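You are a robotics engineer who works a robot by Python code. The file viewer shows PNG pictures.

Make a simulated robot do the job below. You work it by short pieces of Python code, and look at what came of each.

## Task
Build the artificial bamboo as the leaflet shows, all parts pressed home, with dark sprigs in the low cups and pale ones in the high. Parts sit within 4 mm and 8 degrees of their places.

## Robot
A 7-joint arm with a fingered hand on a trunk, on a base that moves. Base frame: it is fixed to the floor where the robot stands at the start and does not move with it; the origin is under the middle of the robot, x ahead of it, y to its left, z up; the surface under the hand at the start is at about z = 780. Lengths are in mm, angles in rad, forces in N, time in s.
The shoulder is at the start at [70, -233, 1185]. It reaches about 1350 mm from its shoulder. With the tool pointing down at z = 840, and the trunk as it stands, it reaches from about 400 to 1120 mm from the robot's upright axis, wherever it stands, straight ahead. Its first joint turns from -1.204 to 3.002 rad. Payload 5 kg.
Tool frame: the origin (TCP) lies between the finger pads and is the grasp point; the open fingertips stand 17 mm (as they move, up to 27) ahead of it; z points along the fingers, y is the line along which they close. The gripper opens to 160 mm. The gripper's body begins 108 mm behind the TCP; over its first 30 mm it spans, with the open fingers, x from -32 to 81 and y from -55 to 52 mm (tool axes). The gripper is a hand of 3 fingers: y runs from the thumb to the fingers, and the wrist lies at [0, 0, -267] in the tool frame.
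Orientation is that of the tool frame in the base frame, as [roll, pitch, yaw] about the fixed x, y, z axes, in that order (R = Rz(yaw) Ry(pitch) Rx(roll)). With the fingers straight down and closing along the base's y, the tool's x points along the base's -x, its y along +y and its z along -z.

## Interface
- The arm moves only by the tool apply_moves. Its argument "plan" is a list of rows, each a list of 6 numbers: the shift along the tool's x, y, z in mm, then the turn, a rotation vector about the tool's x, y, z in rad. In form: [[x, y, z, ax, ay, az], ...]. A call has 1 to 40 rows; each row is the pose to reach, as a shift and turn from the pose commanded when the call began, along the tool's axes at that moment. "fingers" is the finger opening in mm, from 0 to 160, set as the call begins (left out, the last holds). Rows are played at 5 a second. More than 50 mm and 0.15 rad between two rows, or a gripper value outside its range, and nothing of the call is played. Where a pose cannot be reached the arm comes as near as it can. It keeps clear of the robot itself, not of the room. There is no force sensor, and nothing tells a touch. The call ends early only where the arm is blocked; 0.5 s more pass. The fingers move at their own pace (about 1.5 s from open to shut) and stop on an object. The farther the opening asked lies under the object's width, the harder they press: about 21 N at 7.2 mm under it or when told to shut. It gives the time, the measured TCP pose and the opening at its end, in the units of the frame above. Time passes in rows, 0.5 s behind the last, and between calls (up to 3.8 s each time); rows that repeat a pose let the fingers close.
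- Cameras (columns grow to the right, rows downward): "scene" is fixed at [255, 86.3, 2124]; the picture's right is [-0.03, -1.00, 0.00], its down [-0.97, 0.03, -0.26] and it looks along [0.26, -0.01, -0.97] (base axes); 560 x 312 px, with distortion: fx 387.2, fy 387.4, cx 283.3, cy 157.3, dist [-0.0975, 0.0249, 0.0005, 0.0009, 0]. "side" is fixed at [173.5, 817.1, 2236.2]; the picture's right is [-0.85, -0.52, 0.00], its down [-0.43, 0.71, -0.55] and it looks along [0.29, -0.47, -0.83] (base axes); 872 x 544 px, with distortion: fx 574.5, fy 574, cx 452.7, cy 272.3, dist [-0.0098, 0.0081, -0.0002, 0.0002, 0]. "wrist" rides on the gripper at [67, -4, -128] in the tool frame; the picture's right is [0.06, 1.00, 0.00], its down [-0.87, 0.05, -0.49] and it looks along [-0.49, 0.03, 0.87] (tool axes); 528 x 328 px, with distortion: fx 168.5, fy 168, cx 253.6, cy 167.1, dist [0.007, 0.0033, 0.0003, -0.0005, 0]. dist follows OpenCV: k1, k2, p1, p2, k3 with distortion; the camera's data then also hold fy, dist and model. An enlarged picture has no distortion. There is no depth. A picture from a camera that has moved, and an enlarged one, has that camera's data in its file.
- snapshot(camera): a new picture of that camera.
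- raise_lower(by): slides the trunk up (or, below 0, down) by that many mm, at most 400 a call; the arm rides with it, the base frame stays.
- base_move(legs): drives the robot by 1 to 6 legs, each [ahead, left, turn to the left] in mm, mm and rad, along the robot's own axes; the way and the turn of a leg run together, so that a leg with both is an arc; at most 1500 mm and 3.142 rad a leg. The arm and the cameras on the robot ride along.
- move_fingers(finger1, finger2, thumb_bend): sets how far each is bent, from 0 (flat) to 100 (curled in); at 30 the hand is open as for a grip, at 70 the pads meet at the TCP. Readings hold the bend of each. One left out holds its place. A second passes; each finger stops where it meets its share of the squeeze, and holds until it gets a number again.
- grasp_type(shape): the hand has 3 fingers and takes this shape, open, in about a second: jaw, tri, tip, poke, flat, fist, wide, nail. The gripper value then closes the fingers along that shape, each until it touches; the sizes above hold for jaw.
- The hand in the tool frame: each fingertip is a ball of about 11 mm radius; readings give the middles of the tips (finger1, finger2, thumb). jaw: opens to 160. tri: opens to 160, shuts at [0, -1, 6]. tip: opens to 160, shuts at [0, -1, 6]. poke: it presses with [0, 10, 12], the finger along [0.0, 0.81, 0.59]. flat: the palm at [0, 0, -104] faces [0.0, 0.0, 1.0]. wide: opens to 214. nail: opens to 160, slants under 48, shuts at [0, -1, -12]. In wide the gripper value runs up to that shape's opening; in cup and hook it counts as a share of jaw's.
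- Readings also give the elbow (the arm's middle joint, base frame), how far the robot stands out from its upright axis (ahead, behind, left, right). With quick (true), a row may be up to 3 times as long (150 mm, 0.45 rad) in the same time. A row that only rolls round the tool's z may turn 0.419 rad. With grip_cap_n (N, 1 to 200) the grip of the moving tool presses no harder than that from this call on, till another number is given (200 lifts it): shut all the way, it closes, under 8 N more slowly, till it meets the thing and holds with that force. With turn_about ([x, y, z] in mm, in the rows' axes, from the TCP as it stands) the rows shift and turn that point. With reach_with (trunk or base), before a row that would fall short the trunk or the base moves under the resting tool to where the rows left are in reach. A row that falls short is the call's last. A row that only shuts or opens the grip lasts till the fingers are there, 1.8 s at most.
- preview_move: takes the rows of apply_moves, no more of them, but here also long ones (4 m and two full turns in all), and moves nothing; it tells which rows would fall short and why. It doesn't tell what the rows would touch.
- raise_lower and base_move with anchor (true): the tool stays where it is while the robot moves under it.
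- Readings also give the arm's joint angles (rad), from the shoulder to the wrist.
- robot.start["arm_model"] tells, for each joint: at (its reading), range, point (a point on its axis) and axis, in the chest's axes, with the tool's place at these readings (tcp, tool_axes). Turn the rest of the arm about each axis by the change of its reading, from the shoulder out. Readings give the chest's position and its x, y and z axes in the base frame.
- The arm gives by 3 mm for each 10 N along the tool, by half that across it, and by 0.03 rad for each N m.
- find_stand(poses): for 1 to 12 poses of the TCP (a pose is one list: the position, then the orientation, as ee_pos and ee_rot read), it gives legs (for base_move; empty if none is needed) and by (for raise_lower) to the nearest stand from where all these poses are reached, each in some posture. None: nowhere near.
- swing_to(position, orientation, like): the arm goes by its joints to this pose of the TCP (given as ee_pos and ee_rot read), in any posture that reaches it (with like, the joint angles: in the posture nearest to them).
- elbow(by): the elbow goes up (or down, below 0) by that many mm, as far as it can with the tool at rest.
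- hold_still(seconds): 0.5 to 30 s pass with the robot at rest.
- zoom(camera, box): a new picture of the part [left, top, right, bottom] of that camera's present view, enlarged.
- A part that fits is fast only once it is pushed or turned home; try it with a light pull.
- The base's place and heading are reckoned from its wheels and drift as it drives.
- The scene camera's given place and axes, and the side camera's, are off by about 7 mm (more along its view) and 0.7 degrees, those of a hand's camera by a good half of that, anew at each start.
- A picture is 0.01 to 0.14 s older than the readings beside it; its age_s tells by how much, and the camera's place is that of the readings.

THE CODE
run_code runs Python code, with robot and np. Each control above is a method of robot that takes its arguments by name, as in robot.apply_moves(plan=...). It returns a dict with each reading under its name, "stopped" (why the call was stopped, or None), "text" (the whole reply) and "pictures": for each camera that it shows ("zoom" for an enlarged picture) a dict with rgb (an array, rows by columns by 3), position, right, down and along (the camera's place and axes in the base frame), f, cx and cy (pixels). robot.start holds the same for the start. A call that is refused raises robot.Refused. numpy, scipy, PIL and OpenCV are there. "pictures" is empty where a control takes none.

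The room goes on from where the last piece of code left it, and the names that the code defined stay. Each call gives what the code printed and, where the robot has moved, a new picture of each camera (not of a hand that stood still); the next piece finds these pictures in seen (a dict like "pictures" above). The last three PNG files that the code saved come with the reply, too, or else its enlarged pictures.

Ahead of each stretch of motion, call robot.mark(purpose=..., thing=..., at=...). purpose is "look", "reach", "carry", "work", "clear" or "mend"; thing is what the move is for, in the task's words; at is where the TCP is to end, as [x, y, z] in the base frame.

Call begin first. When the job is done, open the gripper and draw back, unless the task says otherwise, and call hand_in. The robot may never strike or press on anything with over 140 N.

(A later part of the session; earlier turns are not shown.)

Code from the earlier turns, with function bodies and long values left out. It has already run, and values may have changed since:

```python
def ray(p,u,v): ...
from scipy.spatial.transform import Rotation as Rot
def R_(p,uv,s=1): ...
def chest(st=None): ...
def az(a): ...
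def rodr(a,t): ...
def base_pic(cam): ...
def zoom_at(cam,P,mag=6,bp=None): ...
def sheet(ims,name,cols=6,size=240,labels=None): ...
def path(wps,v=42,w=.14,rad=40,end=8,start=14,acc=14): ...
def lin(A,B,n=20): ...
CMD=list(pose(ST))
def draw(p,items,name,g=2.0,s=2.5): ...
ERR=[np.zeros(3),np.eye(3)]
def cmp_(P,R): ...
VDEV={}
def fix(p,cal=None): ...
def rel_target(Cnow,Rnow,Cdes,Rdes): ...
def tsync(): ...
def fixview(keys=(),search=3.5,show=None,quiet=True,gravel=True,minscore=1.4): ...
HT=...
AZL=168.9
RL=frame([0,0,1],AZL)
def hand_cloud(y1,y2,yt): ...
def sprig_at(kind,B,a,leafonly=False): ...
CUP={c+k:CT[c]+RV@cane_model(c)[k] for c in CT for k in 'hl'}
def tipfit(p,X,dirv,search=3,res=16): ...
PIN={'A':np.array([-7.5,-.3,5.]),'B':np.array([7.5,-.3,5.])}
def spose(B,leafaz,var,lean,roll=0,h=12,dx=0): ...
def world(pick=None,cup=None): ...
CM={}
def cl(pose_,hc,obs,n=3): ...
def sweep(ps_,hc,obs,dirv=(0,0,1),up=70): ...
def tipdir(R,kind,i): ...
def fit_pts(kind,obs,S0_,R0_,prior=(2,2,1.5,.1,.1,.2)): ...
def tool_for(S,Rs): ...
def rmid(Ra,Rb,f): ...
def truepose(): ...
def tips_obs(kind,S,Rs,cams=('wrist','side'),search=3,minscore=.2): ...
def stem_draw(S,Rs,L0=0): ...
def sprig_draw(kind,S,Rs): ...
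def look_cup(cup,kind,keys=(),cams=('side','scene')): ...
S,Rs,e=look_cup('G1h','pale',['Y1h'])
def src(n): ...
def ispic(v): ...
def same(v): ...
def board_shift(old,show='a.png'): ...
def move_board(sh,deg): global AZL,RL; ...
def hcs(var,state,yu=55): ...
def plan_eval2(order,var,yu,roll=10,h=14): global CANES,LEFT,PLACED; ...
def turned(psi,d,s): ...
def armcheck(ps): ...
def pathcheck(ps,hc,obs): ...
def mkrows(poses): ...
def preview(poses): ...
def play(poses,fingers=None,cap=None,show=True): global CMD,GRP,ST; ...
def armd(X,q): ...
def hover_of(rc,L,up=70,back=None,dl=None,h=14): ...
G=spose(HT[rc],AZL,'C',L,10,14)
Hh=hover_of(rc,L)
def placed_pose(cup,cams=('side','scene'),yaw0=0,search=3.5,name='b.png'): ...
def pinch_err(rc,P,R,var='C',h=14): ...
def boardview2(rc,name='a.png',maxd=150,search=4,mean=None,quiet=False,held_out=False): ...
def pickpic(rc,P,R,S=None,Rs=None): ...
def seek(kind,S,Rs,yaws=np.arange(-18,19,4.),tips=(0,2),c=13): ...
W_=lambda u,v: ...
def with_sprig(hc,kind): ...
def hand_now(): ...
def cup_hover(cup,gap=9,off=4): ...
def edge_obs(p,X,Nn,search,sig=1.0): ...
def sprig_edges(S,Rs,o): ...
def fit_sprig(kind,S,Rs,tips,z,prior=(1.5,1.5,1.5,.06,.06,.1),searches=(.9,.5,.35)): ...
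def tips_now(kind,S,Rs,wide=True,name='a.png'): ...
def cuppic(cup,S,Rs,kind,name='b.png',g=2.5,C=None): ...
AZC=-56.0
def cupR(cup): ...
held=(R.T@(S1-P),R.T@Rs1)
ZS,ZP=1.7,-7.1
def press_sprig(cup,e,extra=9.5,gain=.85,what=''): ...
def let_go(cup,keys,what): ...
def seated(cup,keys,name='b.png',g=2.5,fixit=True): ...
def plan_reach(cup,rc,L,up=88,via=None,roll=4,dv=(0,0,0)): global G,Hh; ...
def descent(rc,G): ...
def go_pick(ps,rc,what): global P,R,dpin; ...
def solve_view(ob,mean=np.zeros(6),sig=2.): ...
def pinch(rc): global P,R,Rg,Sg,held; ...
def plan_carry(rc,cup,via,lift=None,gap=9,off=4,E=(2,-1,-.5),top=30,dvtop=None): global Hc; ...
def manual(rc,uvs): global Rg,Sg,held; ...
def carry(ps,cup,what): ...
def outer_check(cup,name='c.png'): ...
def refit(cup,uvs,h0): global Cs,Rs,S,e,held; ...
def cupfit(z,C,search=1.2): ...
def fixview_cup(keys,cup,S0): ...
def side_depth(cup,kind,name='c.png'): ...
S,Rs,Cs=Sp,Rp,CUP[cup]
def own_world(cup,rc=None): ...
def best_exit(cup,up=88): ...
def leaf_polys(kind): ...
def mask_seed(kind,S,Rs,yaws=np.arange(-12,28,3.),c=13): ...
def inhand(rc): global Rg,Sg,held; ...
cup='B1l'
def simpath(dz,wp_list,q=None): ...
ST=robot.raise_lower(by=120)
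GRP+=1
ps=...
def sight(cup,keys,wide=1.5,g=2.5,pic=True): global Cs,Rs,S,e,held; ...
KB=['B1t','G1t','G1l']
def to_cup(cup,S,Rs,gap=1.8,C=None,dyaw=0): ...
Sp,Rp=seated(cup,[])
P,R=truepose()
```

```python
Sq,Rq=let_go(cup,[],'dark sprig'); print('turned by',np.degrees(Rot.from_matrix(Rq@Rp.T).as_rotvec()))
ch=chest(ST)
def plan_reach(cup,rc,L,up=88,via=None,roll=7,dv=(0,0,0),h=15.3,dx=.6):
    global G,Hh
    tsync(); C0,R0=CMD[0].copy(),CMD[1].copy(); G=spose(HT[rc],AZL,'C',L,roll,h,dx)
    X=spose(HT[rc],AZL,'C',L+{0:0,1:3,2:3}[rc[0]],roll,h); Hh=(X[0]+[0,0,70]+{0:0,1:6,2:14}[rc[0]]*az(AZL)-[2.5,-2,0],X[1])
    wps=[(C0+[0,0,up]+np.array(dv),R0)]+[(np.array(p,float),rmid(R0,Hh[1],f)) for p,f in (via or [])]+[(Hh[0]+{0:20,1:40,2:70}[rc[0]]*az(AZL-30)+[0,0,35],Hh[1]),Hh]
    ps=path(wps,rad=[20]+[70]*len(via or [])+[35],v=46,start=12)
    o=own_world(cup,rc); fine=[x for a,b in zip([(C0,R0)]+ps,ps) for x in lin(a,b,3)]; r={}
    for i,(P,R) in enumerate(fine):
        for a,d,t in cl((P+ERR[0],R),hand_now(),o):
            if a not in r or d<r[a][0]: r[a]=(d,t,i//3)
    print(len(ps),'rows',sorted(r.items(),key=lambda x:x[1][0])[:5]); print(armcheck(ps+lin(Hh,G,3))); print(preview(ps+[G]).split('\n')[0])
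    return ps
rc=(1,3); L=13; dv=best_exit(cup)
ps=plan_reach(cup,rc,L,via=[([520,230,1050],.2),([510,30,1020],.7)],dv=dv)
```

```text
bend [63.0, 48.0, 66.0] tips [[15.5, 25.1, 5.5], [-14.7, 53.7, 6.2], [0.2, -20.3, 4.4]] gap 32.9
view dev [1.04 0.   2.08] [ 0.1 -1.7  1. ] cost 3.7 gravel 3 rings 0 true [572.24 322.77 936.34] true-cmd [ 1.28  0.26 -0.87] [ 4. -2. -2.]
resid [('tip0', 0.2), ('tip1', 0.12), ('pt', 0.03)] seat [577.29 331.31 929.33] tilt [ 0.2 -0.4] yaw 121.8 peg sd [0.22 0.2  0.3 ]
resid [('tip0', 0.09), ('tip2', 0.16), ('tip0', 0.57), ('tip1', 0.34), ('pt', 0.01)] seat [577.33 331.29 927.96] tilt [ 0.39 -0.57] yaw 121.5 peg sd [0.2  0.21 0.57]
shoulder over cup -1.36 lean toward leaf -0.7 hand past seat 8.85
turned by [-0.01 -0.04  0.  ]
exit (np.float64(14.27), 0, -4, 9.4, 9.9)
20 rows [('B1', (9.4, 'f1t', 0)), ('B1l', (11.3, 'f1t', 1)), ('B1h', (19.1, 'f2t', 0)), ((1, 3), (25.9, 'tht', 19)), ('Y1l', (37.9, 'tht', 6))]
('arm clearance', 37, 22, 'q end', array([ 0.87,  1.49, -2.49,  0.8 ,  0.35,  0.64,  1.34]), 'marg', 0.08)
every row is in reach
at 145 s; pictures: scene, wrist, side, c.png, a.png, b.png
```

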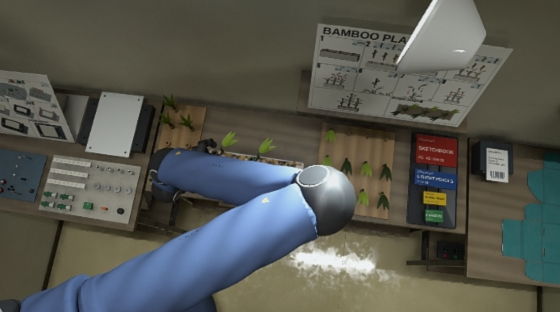

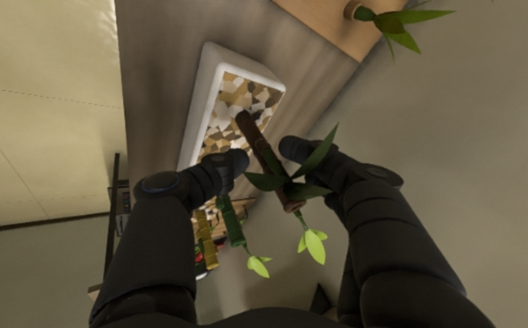

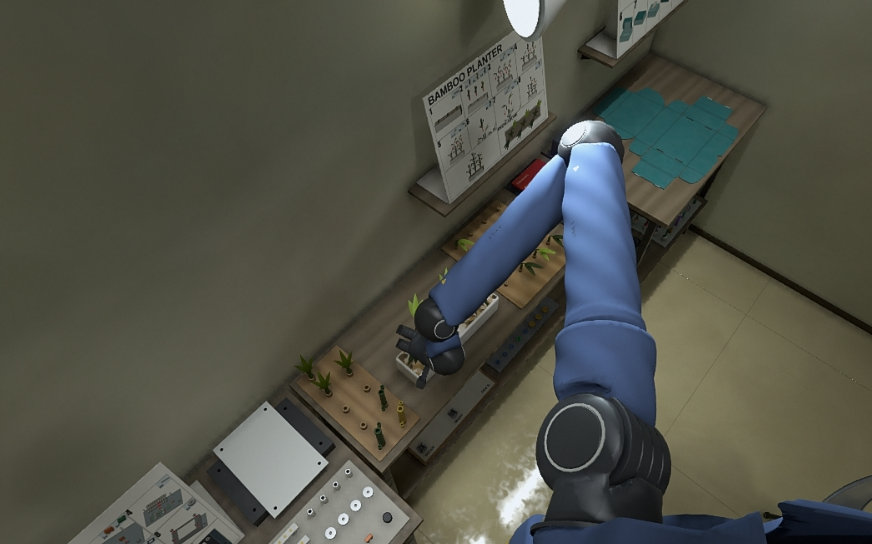

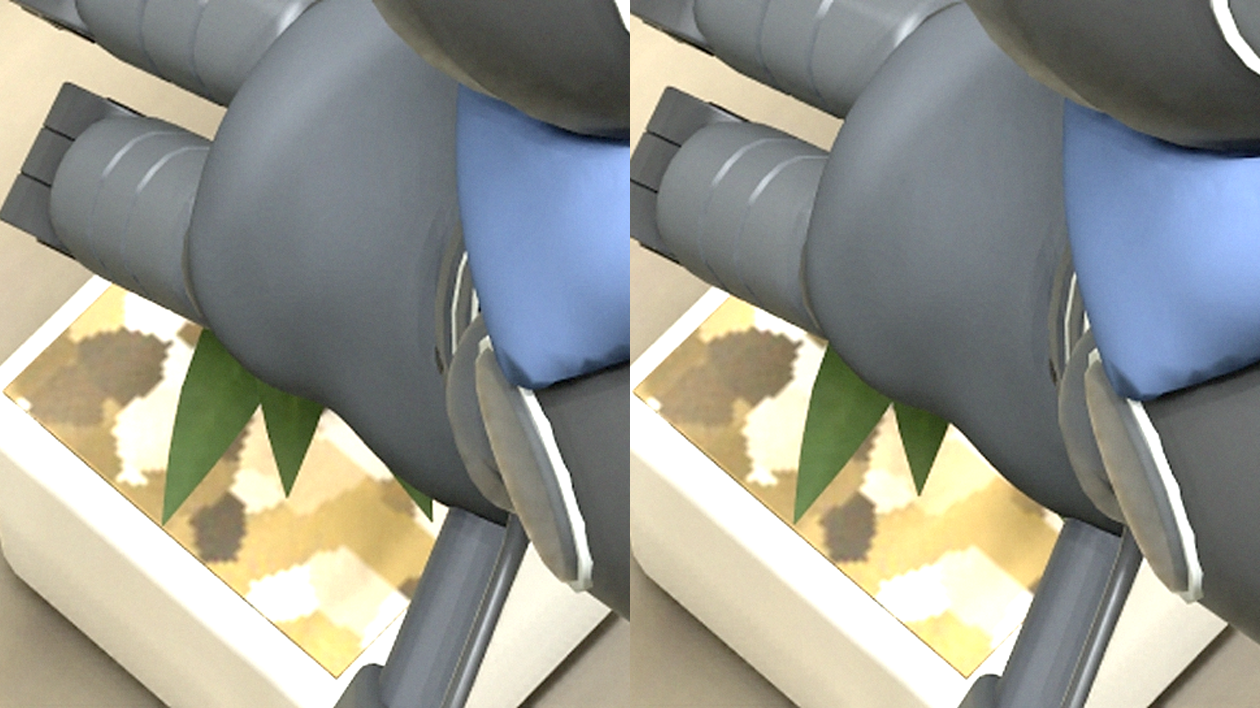

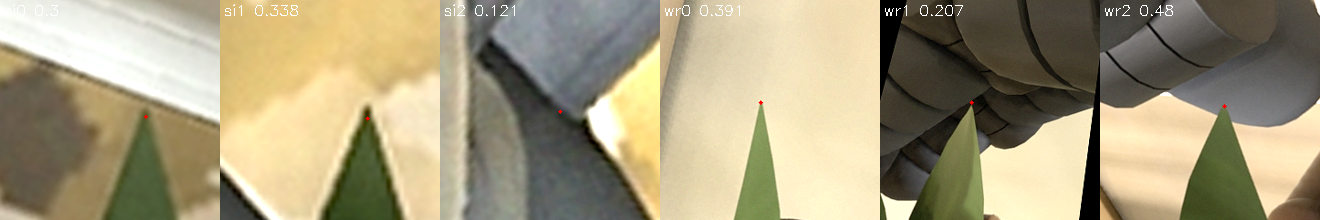

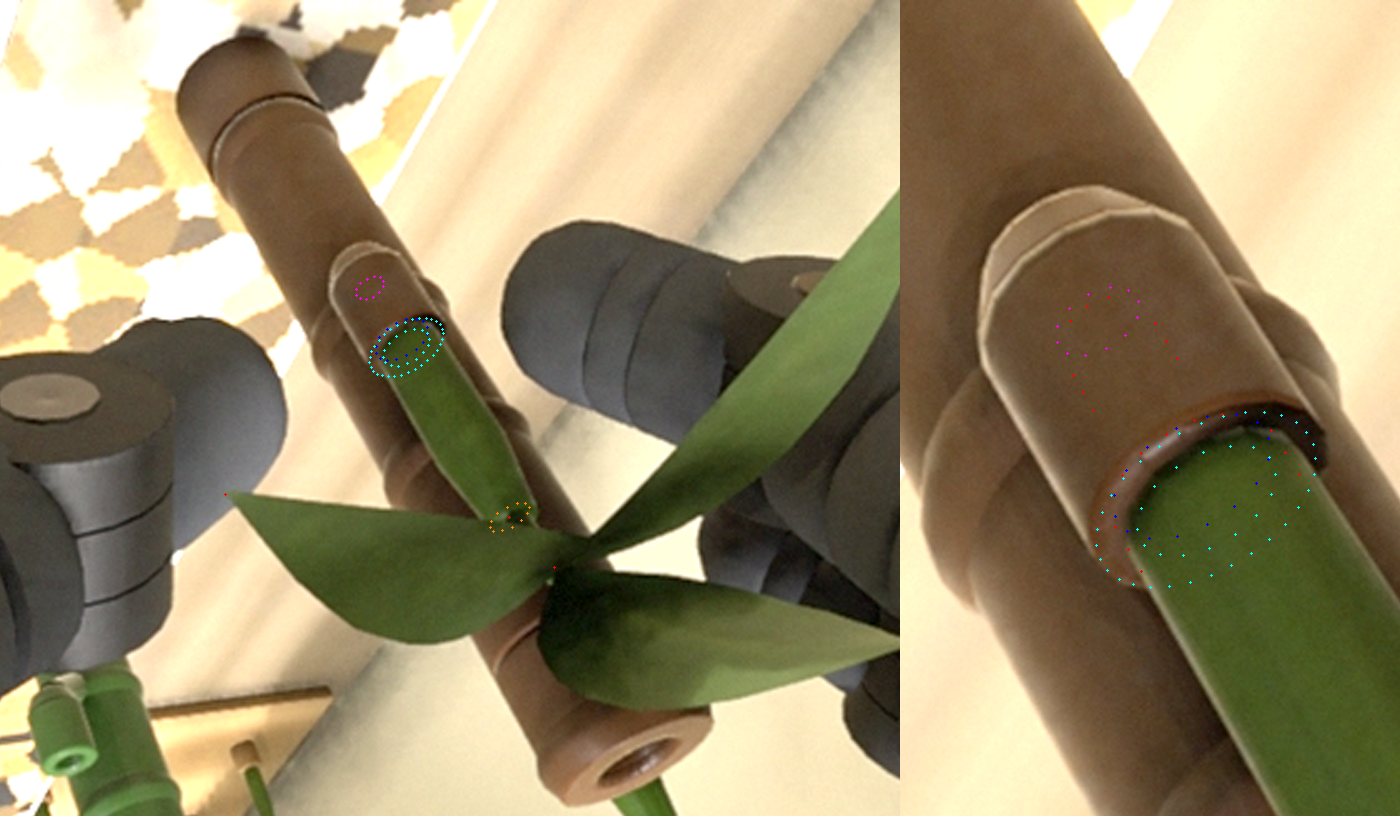

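```python
def put_table(cup,Ls,ds=(-14,-7,0,7,14)):
    kind='pale' if cup[2]=='h' else 'dark'; la=AZC+(0 if cup[2]=='h' else 180); o=world(None,cup); o={k:v for k,v in o.items() if isinstance(k,str)}
    for L in Ls:
        for d in ds:
            T=spose(CUP[cup],la,'C',L,-d,14,.6); T2=(T[0]-[0,0,9],T[1])
            print(L,d,'put',sweep((T[0]-[0,0,4],T[1]),hand_cloud(15.5,54,-3.5),o,up=28)[:2],'leave',sweep(T2,hand_cloud(25,54,-20),{**o,'own':sprig_at(kind,CUP[cup],la,True)},up=91)[:2])
put_table('G1l',(10,16,22))
```

```text
10 -14 put [('B1h', 1.8, 'f2'), ('G1', 1.9, 'tht')] leave [('B1h', 1.6, 'f2'), ('own', 10.8, 'f1t')]
10 -7 put [('G1', 3.2, 'tht'), ('B1h', 7.3, 'f1')] leave [('B1h', 3.1, 'f1'), ('own', 9.4, 'tht')]
10 0 put [('G1', 4.5, 'tht'), ('B1h', 8.0, 'f1')] leave [('B1h', 4.1, 'f1'), ('own', 7.1, 'tht')]
10 7 put [('G1', 4.7, 'f1'), ('G1h', 7.8, 'f2t')] leave [('own', 4.7, 'tht'), ('B1h', 5.9, 'f1')]
10 14 put [('G1h', 1.8, 'f2t'), ('G1', 2.0, 'f1')] leave [('own', 0.8, 'th'), ('G1h', 1.8, 'f2t')]
16 -14 put [('G1', 1.9, 'tht'), ('B1h', 1.9, 'f2')] leave [('B1h', 2.1, 'f2'), ('own', 10.6, 'f1t')]
16 -7 put [('G1', 3.2, 'tht'), ('B1h', 6.3, 'f2')] leave [('B1h', 4.8, 'f1'), ('own', 9.5, 'tht')]
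16 0 put [('G1', 4.5, 'tht'), ('B1h', 8.6, 'f1')] leave [('B1h', 4.6, 'f1'), ('own', 7.2, 'tht')]
16 7 put [('G1', 5.7, 'tht'), ('G1h', 8.0, 'f2t')] leave [('own', 4.2, 'th'), ('B1h', 5.4, 'f1')]
16 14 put [('G1h', 2.0, 'f2t'), ('G1', 3.6, 'f1')] leave [('own', 0.1, 'th'), ('G1h', 2.0, 'f2t')]
22 -14 put [('G1', 1.9, 'tht'), ('B1h', 4.3, 'f2')] leave [('B1h', 3.3, 'f2'), ('own', 10.5, 'f1t')]
22 -7 put [('G1', 3.2, 'tht'), ('B1h', 7.3, 'f2')] leave [('B1h', 6.7, 'f2'), ('own', 9.6, 'tht')]
22 0 put [('G1', 4.5, 'tht'), ('B1h', 9.7, 'f1')] leave [('B1h', 5.7, 'f1'), ('own', 7.3, 'tht')]
22 7 put [('G1', 5.7, 'tht'), ('G1h', 8.3, 'f2t')] leave [('own', 3.9, 'th'), ('B1h', 5.2, 'f1')]
22 14 put [('G1h', 2.4, 'f2t'), ('G1', 4.6, 'f1t')] leave [('own', -0.2, 'th'), ('G1h', 2.4, 'f2t')]
at 145 s; pictures: none, as the robot has not moved
```

```python
L=20
ps=plan_reach(cup,rc,L,via=[([520,230,1050],.2),([510,30,1020],.7)],dv=dv,roll=6,dx=.45)
def pinch_err(rc,P,R,var='C',h=15):
    X=HT[rc]+RL@[.2+h*.045,0,h]; d=X-(P+R@PIN[var]); print('stem from pinch point: along leaf, toward finger, up',(RL.T@d)*[1,-1,1]); return RL.T@d
go_pick(ps,rc,'dark sprig')
```

```text
20 rows [('B1', (9.4, 'f1t', 0)), ('B1l', (11.3, 'f1t', 1)), ('B1h', (19.1, 'f2t', 0)), ((1, 3), (25.2, 'tht', 19)), ('Y1l', (37.5, 'tht', 6))]
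('arm clearance', 71, 22, 'q end', array([ 0.81,  1.49, -2.56,  0.82,  0.59,  0.49,  1.48]), 'marg', 0.0)
every row is in reach
t 149.6 rows 20 tcp [ 564.6 -263.7  889.4] err [-1.13  0.14  1.33] rot err(mrad) [-2.  0.  1.] gap 32.3 q [ 1.11  1.79 -2.27  1.11 -0.01  0.52  0.89] elb [ 226.    2. 1525.]
(1, 3) [1.1 0.3] (0.05, 0.04); (1, 2) [-0.2  0.2] (0.7, 0.35); (2, 3) [ 0.1 -0.3] (0.84, 0.56); (2, 2) [0.1 0. ] (0.81, 0.31); (1, 1) [0.  0.2] (0.84, 0.53); t(1, 2)0 0.3; t(1, 2)1 0.4; t(1, 2)2 0.3; t(1, 3)0 0.6; t(1, 3)1 0.3; t(1, 3)2 0.6; 
view dev [-3.3   0.46  3.63] [-2.7 -3.2  3.4] cost 10.3 n 10 true-cmd [ 0.88 -2.65 -1.32] [-2.  3. -1.]
((1, 3), 9.6, 'tht') ('arm clearance', 65)
t 151.2 rows 5 tcp [ 572.  -263.1  818.5] err [-1.07  1.21 -0.8 ] rot err(mrad) [ 4. -3.  4.] gap 32.3 q [ 0.88  1.55 -2.51  0.9   0.47  0.5   1.34] elb [ 326.   36. 1460.]
(1, 3) [-0.3 -0.5] (0.32, -0.01); (1, 2) [-0.1  0.1] (0.8, 0.44); (1, 1) [-0.1  0.1] (0.77, 0.01); t(1, 2)0 0.4; t(1, 2)1 0.2; t(1, 2)2 0.1; t(1, 3)0 0.2; t(1, 3)1 0.0; t(1, 3)2 0.4; 
view dev [-2.38  0.81  2.47] [-4.6 -4.9  4.2] cost 1.4 n 8 true-cmd [ 0.72 -2.99 -2.16] [ 0. -2. -1.]
stem from pinch point: along leaf, toward finger, up [0.36 0.34 0.53]
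at 151 s; pictures: scene, wrist, side, c.png, a.png
```

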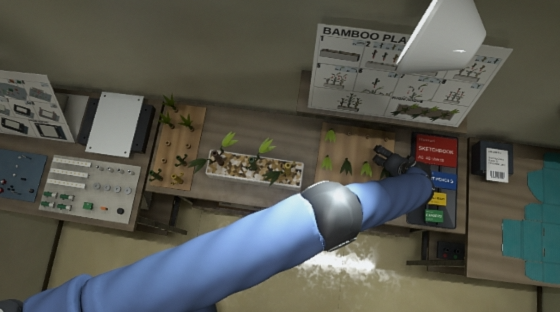

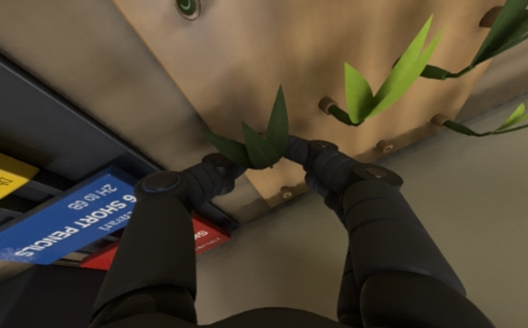

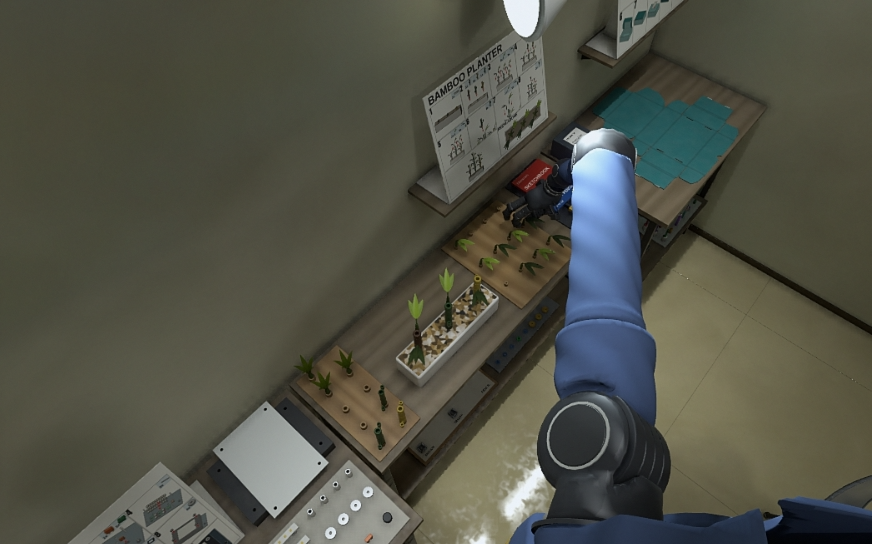

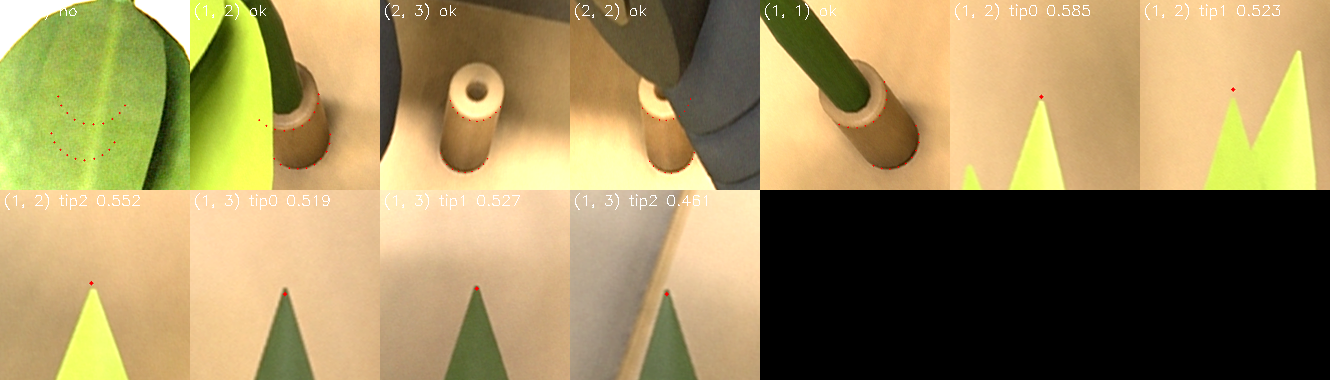

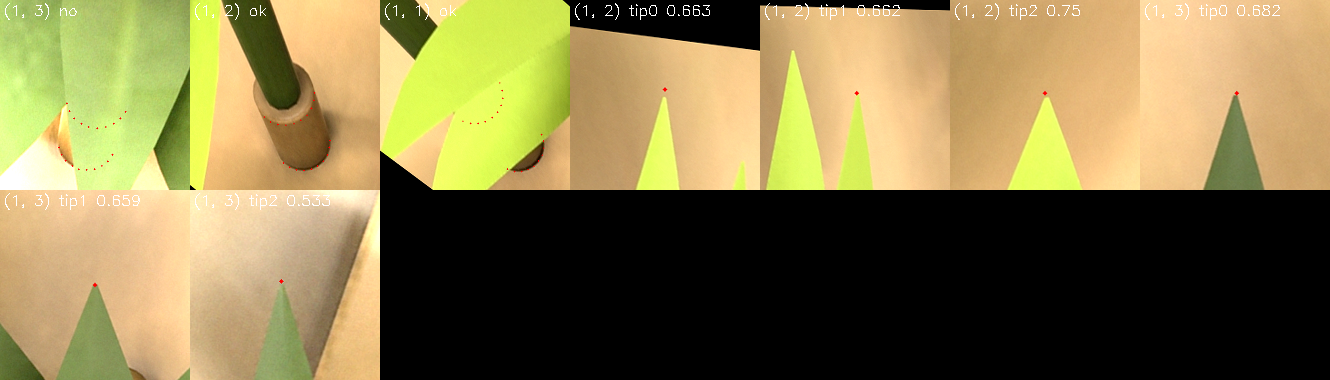

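```python
put_table('G1l',(32,),(-7,0,7))
tsync(); L=32; G=spose(HT[rc],AZL,'C',L,6,15.3,.45); ps=lin(tuple(CMD),cmp_(*G),2)
r=sorted([cl((p+ERR[0],r_),hand_now(),world(rc))[0] for p,r_ in ps],key=lambda x:x[1]); print(r,cl(G,hand_now(),world(rc),5),armcheck(ps)); t=preview(ps); print(t[:200])
T_=spose(CUP['G1l'],AZC+180,'C',L,0,14); print(preview(ps+[(G[0]+[0,0,130],G[1]),(T_[0]+[0,0,90],T_[1]),(T_[0]-[0,0,10],T_[1])])[:200])
```

```text
32 -7 put [('G1', 3.3, 'tht'), ('B1h', 7.9, 'f2')] leave [('B1h', 8.0, 'f2'), ('own', 10.1, 'tht')]
32 0 put [('G1', 4.6, 'tht'), ('B1h', 11.7, 'f2')] leave [('own', 7.2, 'th'), ('B1h', 8.6, 'f1')]
32 7 put [('G1', 5.8, 'tht'), ('G1h', 9.6, 'f2t')] leave [('own', 3.1, 'th'), ('B1h', 6.0, 'f1')]
[('board', 9.0, 'tht'), ('board', 9.2, 'tht')] [('board', 9.0, 'tht'), ((1, 3), 13.2, 'f1t'), ((1, 2), 15.2, 'f1'), ((0, 3), 31.5, 'cam'), ((0, 2), 56.2, 'cam')] ('arm clearance', 100, 0, 'q end', array([ 0.62,  1.46, -2.55,  0.84,  0.87,  0.2 ,  1.58]), 'marg', 0.01)
every row is in reach
fingertips at the last pose, as now bent (base frame): [[579.0, -235.0, 819.0], [614.0, -232.0, 842.0], [565.0, -279.0, 810.0]]
every row is in reach
fingertips at the last pose, as now bent (base frame): [[577.0, 226.0, 924.0], [601.0, 201.0, 946.0], [533.0, 210.0, 914.0]]
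at 151 s; pictures: scene, wrist, side
```

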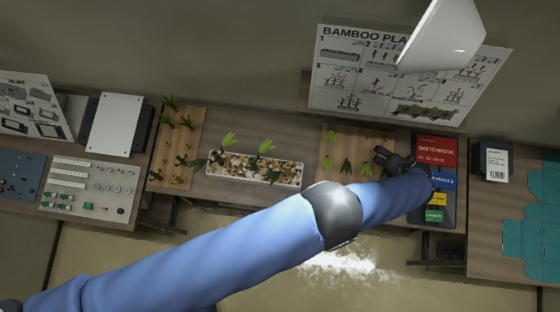

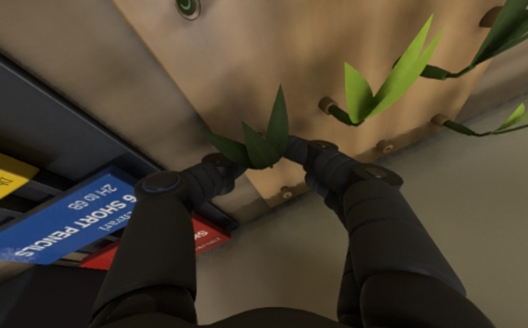

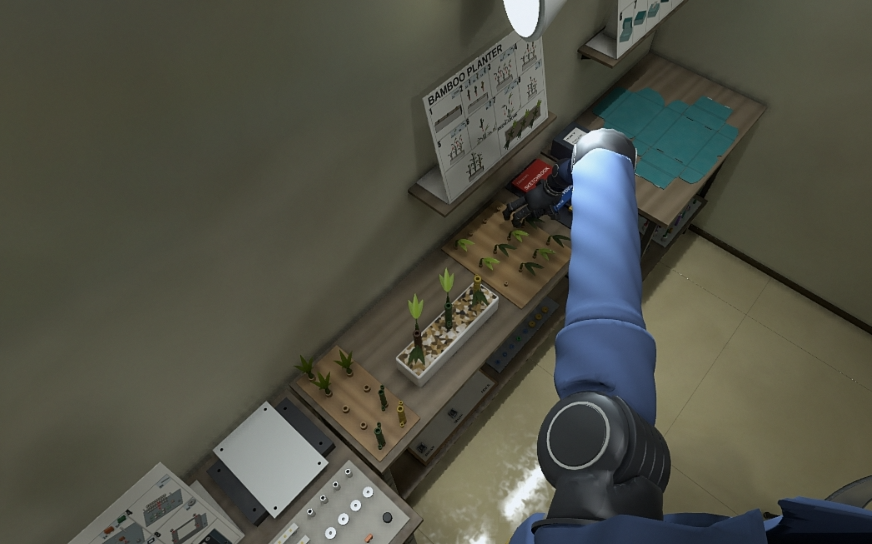

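```python
vd=VDEV[GRP].copy(); play(lin(tuple(CMD),cmp_(*G),3)); P,R=boardview2(rc,mean=vd,search=3.5); dpin=pinch_err(rc,P,R)
```

```text
t 153.0 rows 3 tcp [ 573.2 -263.1  821. ] err [1.12 0.77 0.58] rot err(mrad) [ 2. -3. -0.] gap 32.1 q [ 0.58  1.51 -2.42  0.9   0.81  0.24  1.49] elb [ 327.   35. 1437.]
(1, 3) [-0.1 -0.1] (0.77, 0.4); (1, 2) [0.2 0.5] (0.8, 0.3); t(1, 2)0 0.1; t(1, 2)1 1.5; t(1, 2)2 0.5; t(1, 3)0 0.5; t(1, 3)2 0.1; 
view dev [-2.01  2.38  1.54] [-6.4 -4.9  1. ] cost 17.4 n 7 true-cmd [ 1.37 -2.13 -0.71] [-1. -5. -7.]
stem from pinch point: along leaf, toward finger, up [ 0.95 -0.97 -1.74]
at 153 s; pictures: scene, wrist, side, a.png
```

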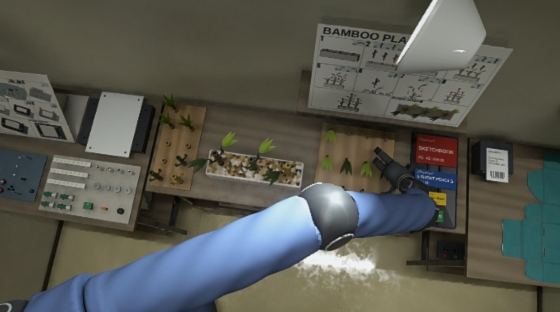

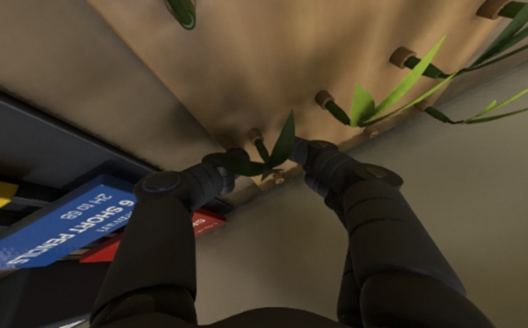

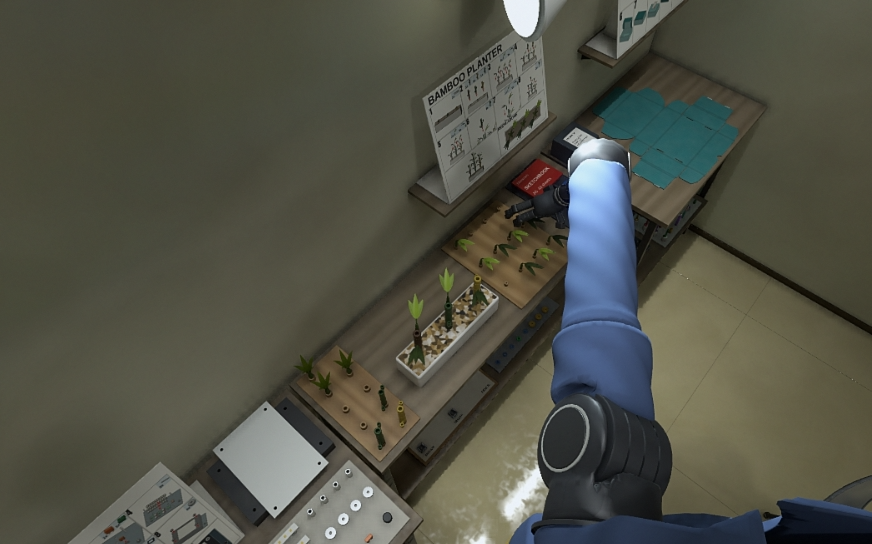

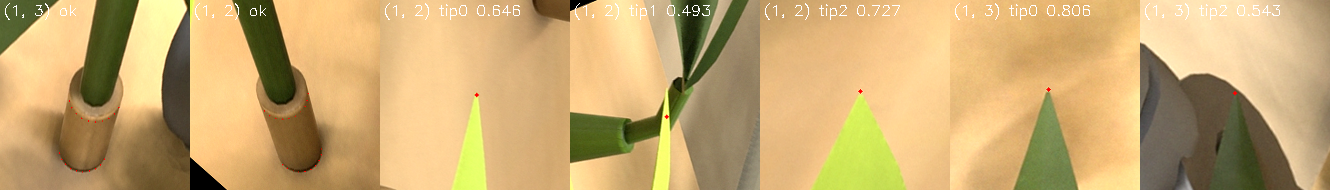

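```python
def trim(rc,dpin,want=(.45,-.6,0)):
    global P,R
    d=RL@(dpin-np.array(want)); vd=VDEV[GRP].copy(); play([(CMD[0]+d*.9,CMD[1])]); P,R=boardview2(rc,mean=vd,search=2.5,quiet=True); return pinch_err(rc,P,R)
dpin=trim(rc,dpin)
assert np.linalg.norm(dpin[:2]-[.45,-.6])<1.3
pinch(rc); cup='G1l'
ps=plan_carry(rc,cup,[([480,20,1020],.6),([495,170,1030],1.)],top=70,off=3,dvtop=[-8,0,0])
```

```text
t 153.8 rows 1 tcp [ 571.9 -265.3  819.3] err [ 0.54 -0.14  0.45] rot err(mrad) [ 2. -3. -0.] gap 32.1 q [ 0.57  1.5  -2.42  0.88  0.82  0.23  1.51] elb [ 328.   38. 1435.]
view dev [-2.67 -0.61  1.66] [-6.7 -4.7 -0.4] cost 17.6 n 7 true-cmd [ 2.26 -2.79 -0.77] [-4. -4. -7.]
stem from pinch point: along leaf, toward finger, up [ 1.5   0.93 -0.09]
bend [67.0, 48.0, 73.0] tips [[14.9, 18.3, 4.0], [-14.7, 53.7, 6.2], [0.3, -1.4, 2.3]] gap 9.1
view dev [-3.72 -0.59  1.21] [-9.5 -6.  -1.1] cost 16.6 n 5 true-cmd [ 1.12 -4.25 -0.92] [-7. -5. -9.]
mask seed [13.6 -3.   0.8] -4.2
resid [('tip0', 0.12), ('tip2', 0.19), ('pt', 0.19)] seat [ 573.04 -258.81  799.25] tilt [-1.1   3.55] yaw -177.0 peg sd [0.38 0.34 0.89]
held [13.94  1.72 16.26] roll 14.3
20 rows [('G1', (5.7, 'f2t', 19)), ('G1h', (7.0, 'f2t', 19)), ('B1h', (17.7, 'f1', 19)), ('board', (18.6, 'sprig', 1)), ((1, 2), (19.5, 'f1', 1))]
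('arm clearance', 103, 2, 'q end', array([ 0.56,  1.68, -1.32,  2.27, -1.04, -0.92,  2.67]), 'marg', 0.13)
every row is in reach
at the seat [('G1h', 3.4, 'f2t'), ('G1', 3.7, 'f1t'), ('B1h', 14.6, 'f1')]
at 155 s; pictures: scene, wrist, side, a.png, b.png
```

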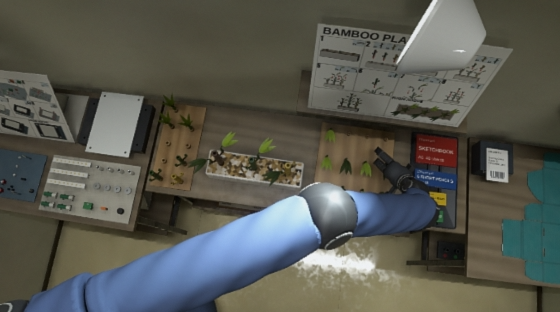

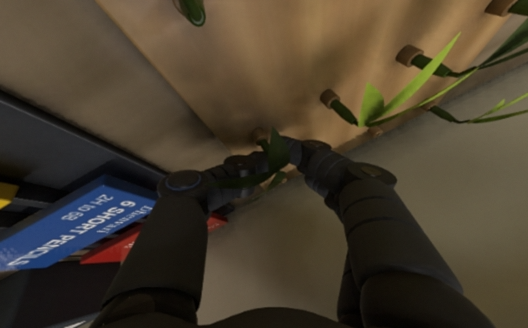

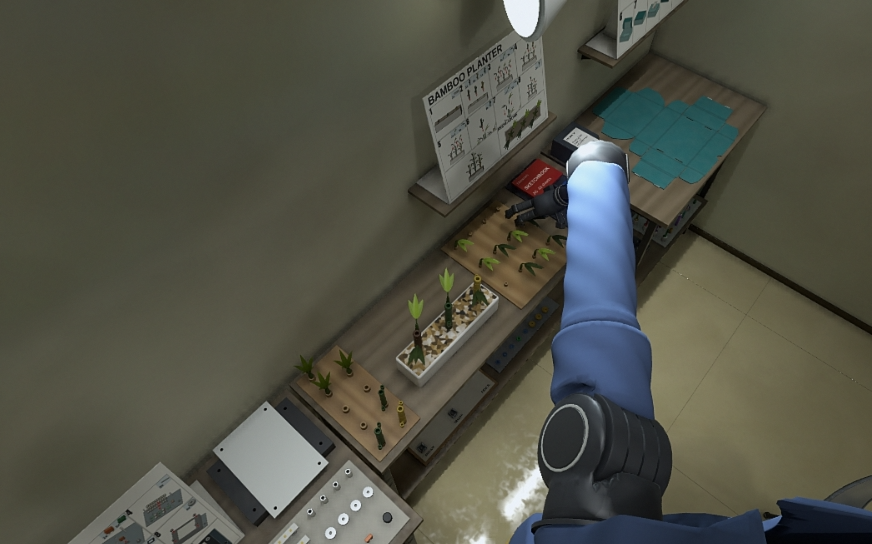

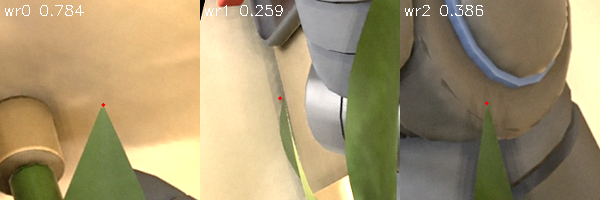

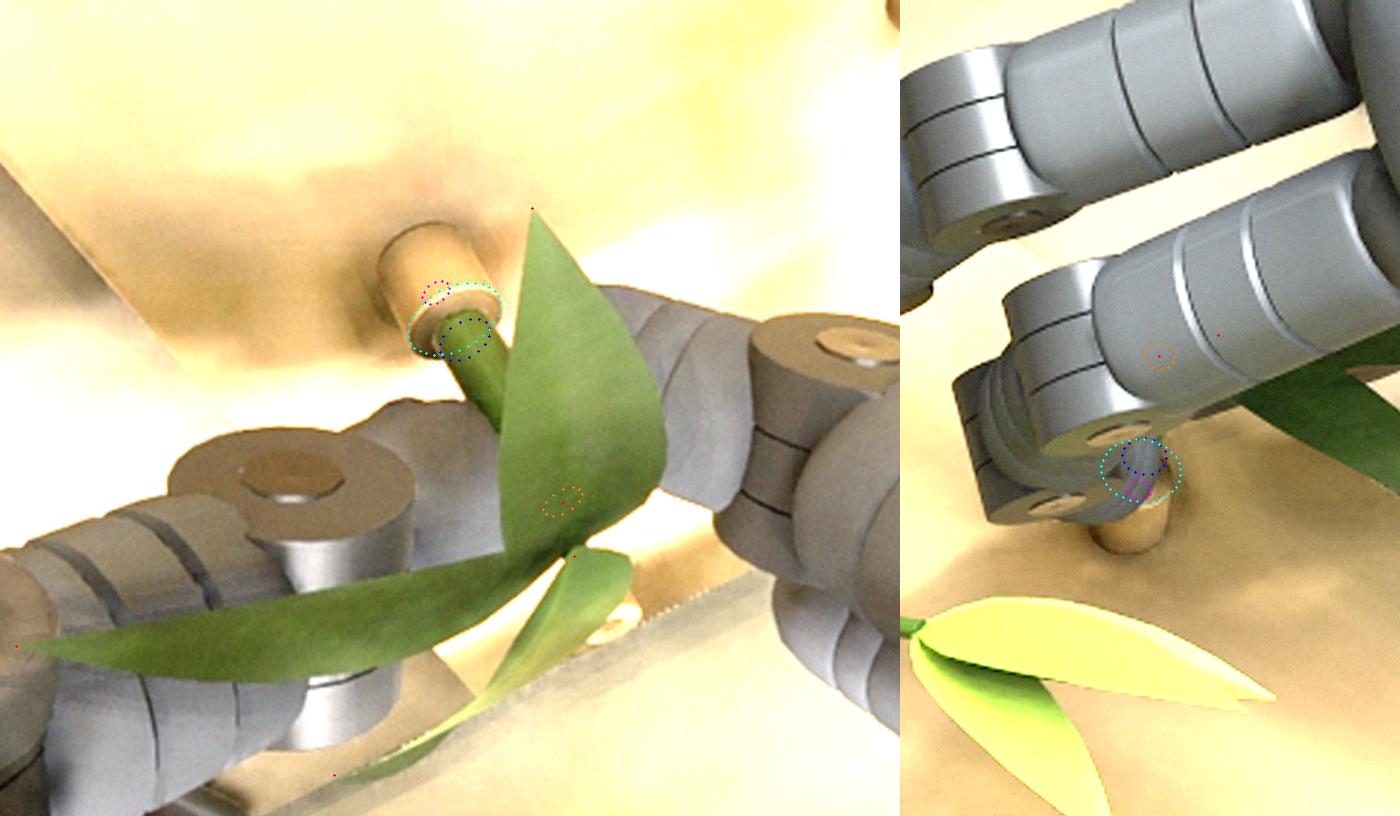

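```python
ps=plan_carry(rc,cup,[([480,20,1020],.6),([495,170,1030],1.)],top=70,off=7,dvtop=[-8,0,0])
carry(ps,cup,'dark sprig to the low cup of the thick green cane')
sight(cup,[],wide=5); outer_check(cup); P,R=truepose(); print(cl((P,R),hand_now(),world(None,cup)))
for dy in (0,2.5):
    T=tool_for(Cs-[0,0,ZS+4],rodr([0,0,1],np.radians(dy))@cupR(cup)); print(dy,sweep(T,hand_now(),world(None,cup),up=14))
```

```text
20 rows [('G1', (3.6, 'f2t', 19)), ('G1h', (9.0, 'f2t', 19)), ('board', (18.6, 'sprig', 1)), ('B1h', (19.1, 'f1', 19)), ((1, 2), (19.5, 'f1', 1))]
('arm clearance', 103, 2, 'q end', array([ 0.56,  1.67, -1.32,  2.27, -1.05, -0.93,  2.69]), 'marg', 0.13)
every row is in reach
at the seat [('G1h', 3.4, 'f2t'), ('G1', 3.7, 'f1t'), ('B1h', 14.6, 'f1')]
t 160.5 rows 20 tcp [540.8 219.1 951.3] err [0.54 0.08 0.51] rot err(mrad) [-1. -0.  3.] gap 7.9 q [ 0.36  1.68 -1.14  2.28 -1.02 -0.93  2.69] elb [ 325.   33. 1538.]
[67.0, 48.0, 74.0] [[14.7, 18.6, 4.4], [-14.7, 53.7, 6.2], [-0.3, 2.9, -1.1]]
view dev [ 1.84 -0.02  1.01] [ 1.3 -0.9  1.8] cost 9.2 gravel 8 rings 0 true [542.3  219.04 950.08] true-cmd [ 2.04  0.02 -0.71] [6. 1. 4.]
cup seen [ 0.25 -0.6   0.  ] (0.45, 0.62, 3) -> [-0.25  0.59  1.17] rw.m 0.32
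resid [('tip0', 0.0)] seat [552.65 224.51 932.08] tilt [-1.08  2.25] yaw 126.4 peg sd [1.39 0.84 0.61]
tips [0.01] edges [-0.08 -0.04 -0.01  0.02 -0.01  0.08 -0.05 -0.22  0.15 -0.01  0.1   0.2   0.07 -0.08 -0.07  0.05 -0.03  0.03 -0.    0.15] tilt [-0.92  2.91] yaw 126.4 peg sd [0.45 1.07 1.01]
held [12.66  2.21 16.45] changed [-1.28  0.49  0.19] 4.0 deg; tip-cup [-3.34  4.74  8.12]

[('G1', 3.5, 'f2t'), ('G1h', 9.9, 'f2t'), ('B1h', 18.7, 'f1')]
0 [('G1h', 1.5, 'f2t'), ('G1', 3.1, 'tht'), ('B1h', 14.4, 'f1')]
2.5 [('G1', 2.7, 'tht'), ('G1h', 3.6, 'f2t'), ('B1h', 14.8, 'f1')]
at 160 s; pictures: scene, wrist, side, a.png, b.png, c.png
```

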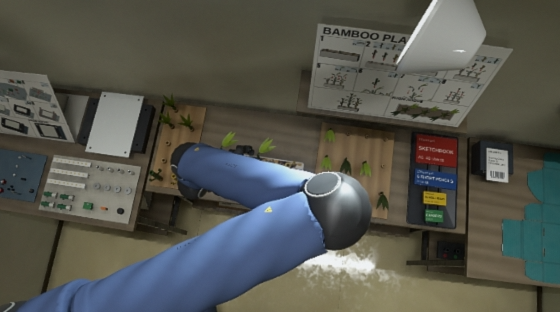

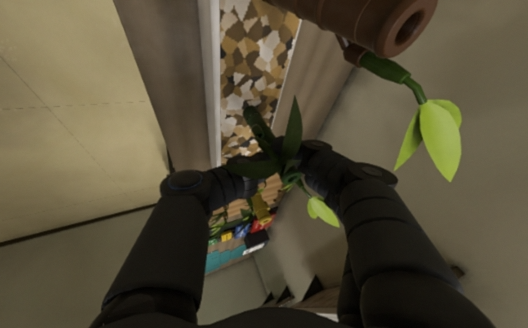

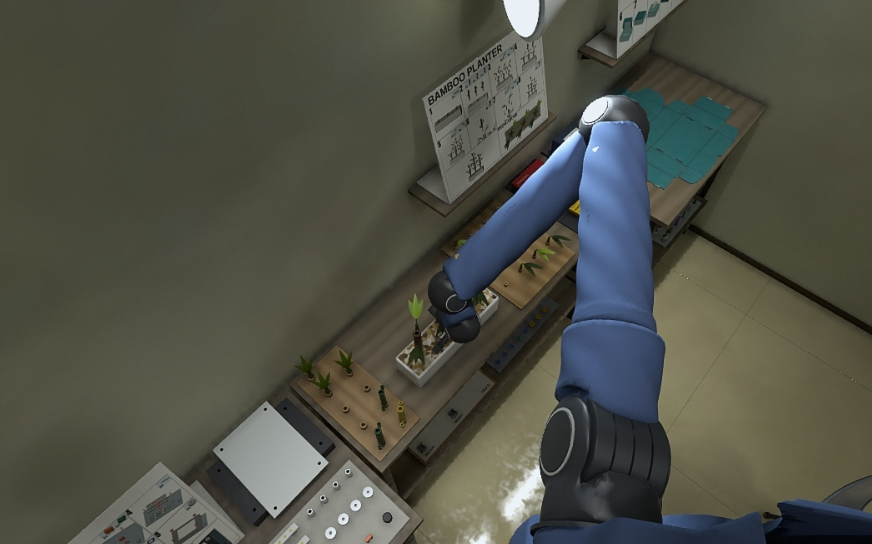

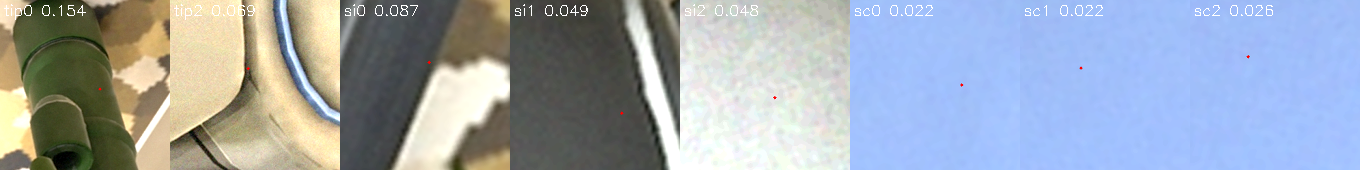

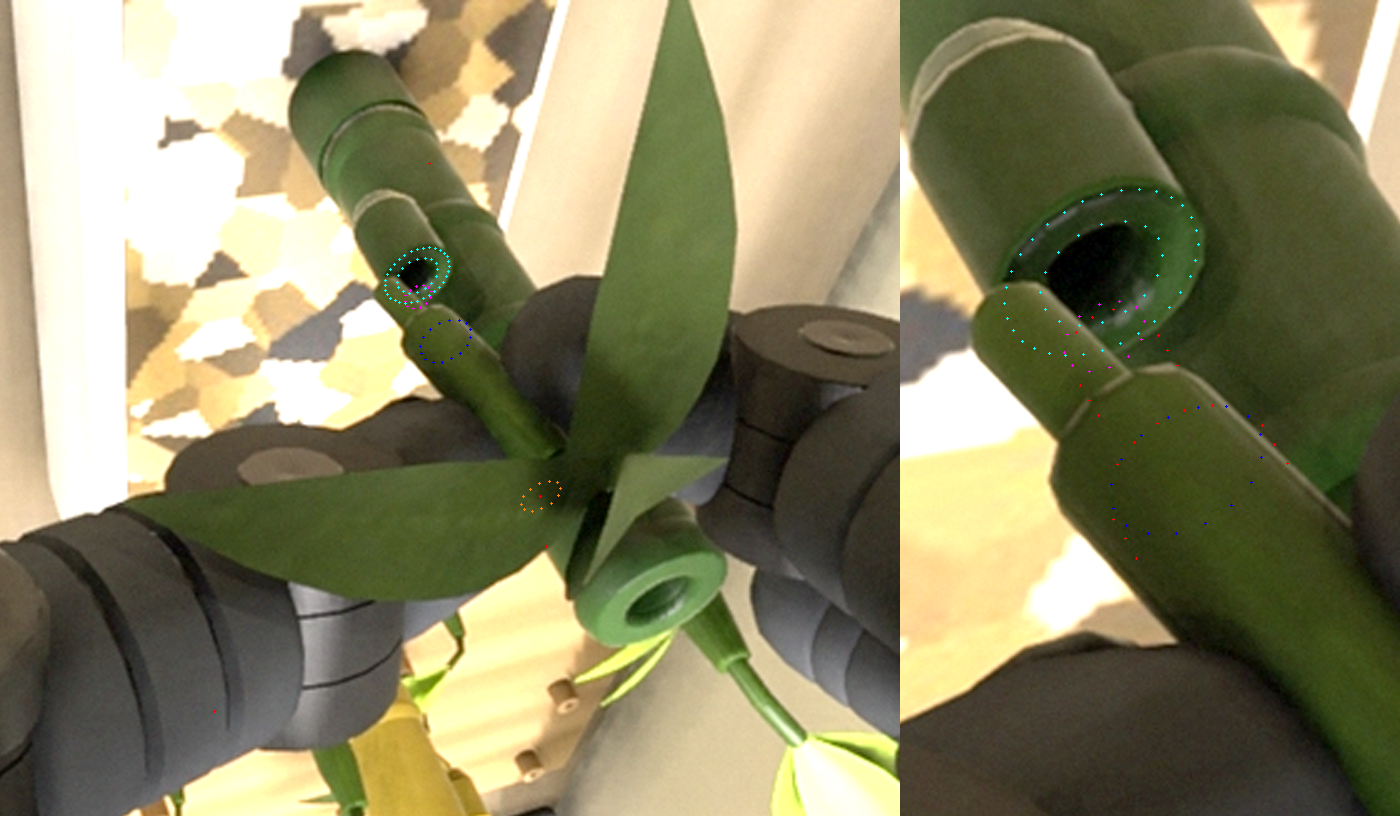

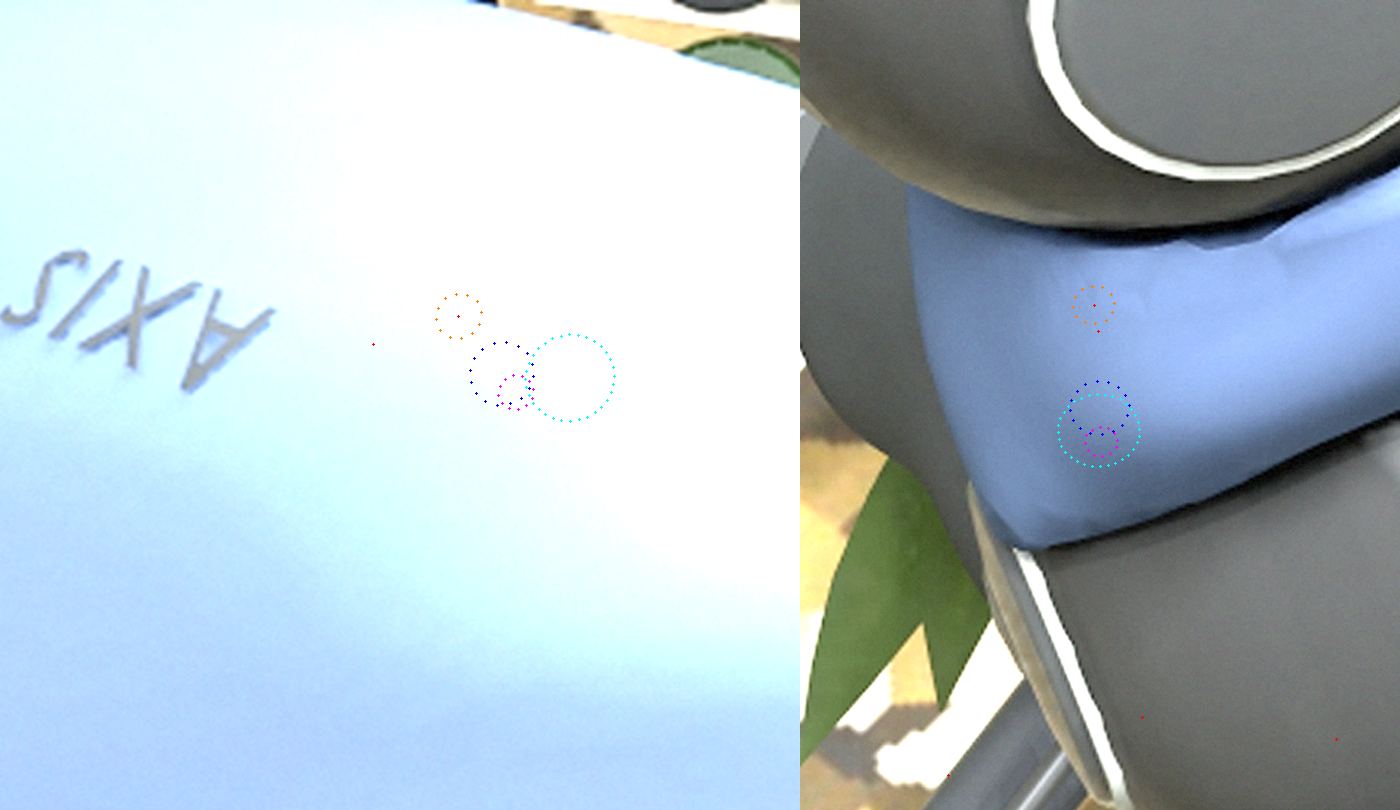

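```python
P,R=truepose(); q=cuppic.q; z=cuppic.z
q2=zoom_at('wrist',S+Rs@[30,0,40],2.2); draw(q2,[],'a.png',2.5,2.6)
tp=[('tip0',R_(q,(680+200,-28),2.5),.5),('tip2',R_(q,(112+200,498),2.5),.3),('tip1',R_(q,(733+200,458),2.5),.3),((0,0,ZP+.4),R_(z,(1020-900+410,325),2.5),.2),((0,0,ZS),R_(z,(1122-900+410,438),2.5),.2)]
S,Rs=fit_pts('dark',tp,S,Rs,prior=(4,4,4,.3,.3,.3))
tp,ims,lb=tips_obs('dark',S,Rs,('wrist',),2.5,.15); sheet(ims,'c.png',3,240,lb); tp=[t for t in tp if t[0]!='tip1']
z=zoom_at('wrist',S+[0,0,-4],7); S,Rs=fit_sprig('dark',S,Rs,tp,z); held=(R.T@(S-P),R.T@Rs); print('held',held[0],'tip-cup',S+Rs@[0,0,ZP]-CUP[cup])
for t in ST['fingertips']: print('tip in sprig axes',held[1].T@(np.array(t)-held[0]))
cuppic(cup,S,Rs,'dark')
```

```text
resid [('tip0', 3.52), ('tip2', 0.28), ('tip1', 0.93), ('pt', 0.23), ('pt', 0.23)] seat [548.15 230.46 936.2 ] tilt [8.21 4.37] yaw 116.1 peg sd [0.54 1.24 1.19]
tips [0.21, 0.18] edges [ 0.16  0.02  0.12  0.05  0.09  0.11 -0.    0.24  0.15  0.06  0.11  0.13  0.23  0.17  0.12 -0.16 -0.16 -0.1  -0.06  0.01] tilt [7.9  3.92] yaw 117.2 peg sd [0.18 0.42 0.4 ]
held [14.59 -0.94 14.49] tip-cup [-7.76  8.01  9.14]
tip in sprig axes [ -4.39 -11.48  18.24]
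tip in sprig axes [-43.32 -17.18  41.72]
tip in sprig axes [-4.45 10.92 18.45]
at 160 s; pictures: a.png, c.png, b.png
```

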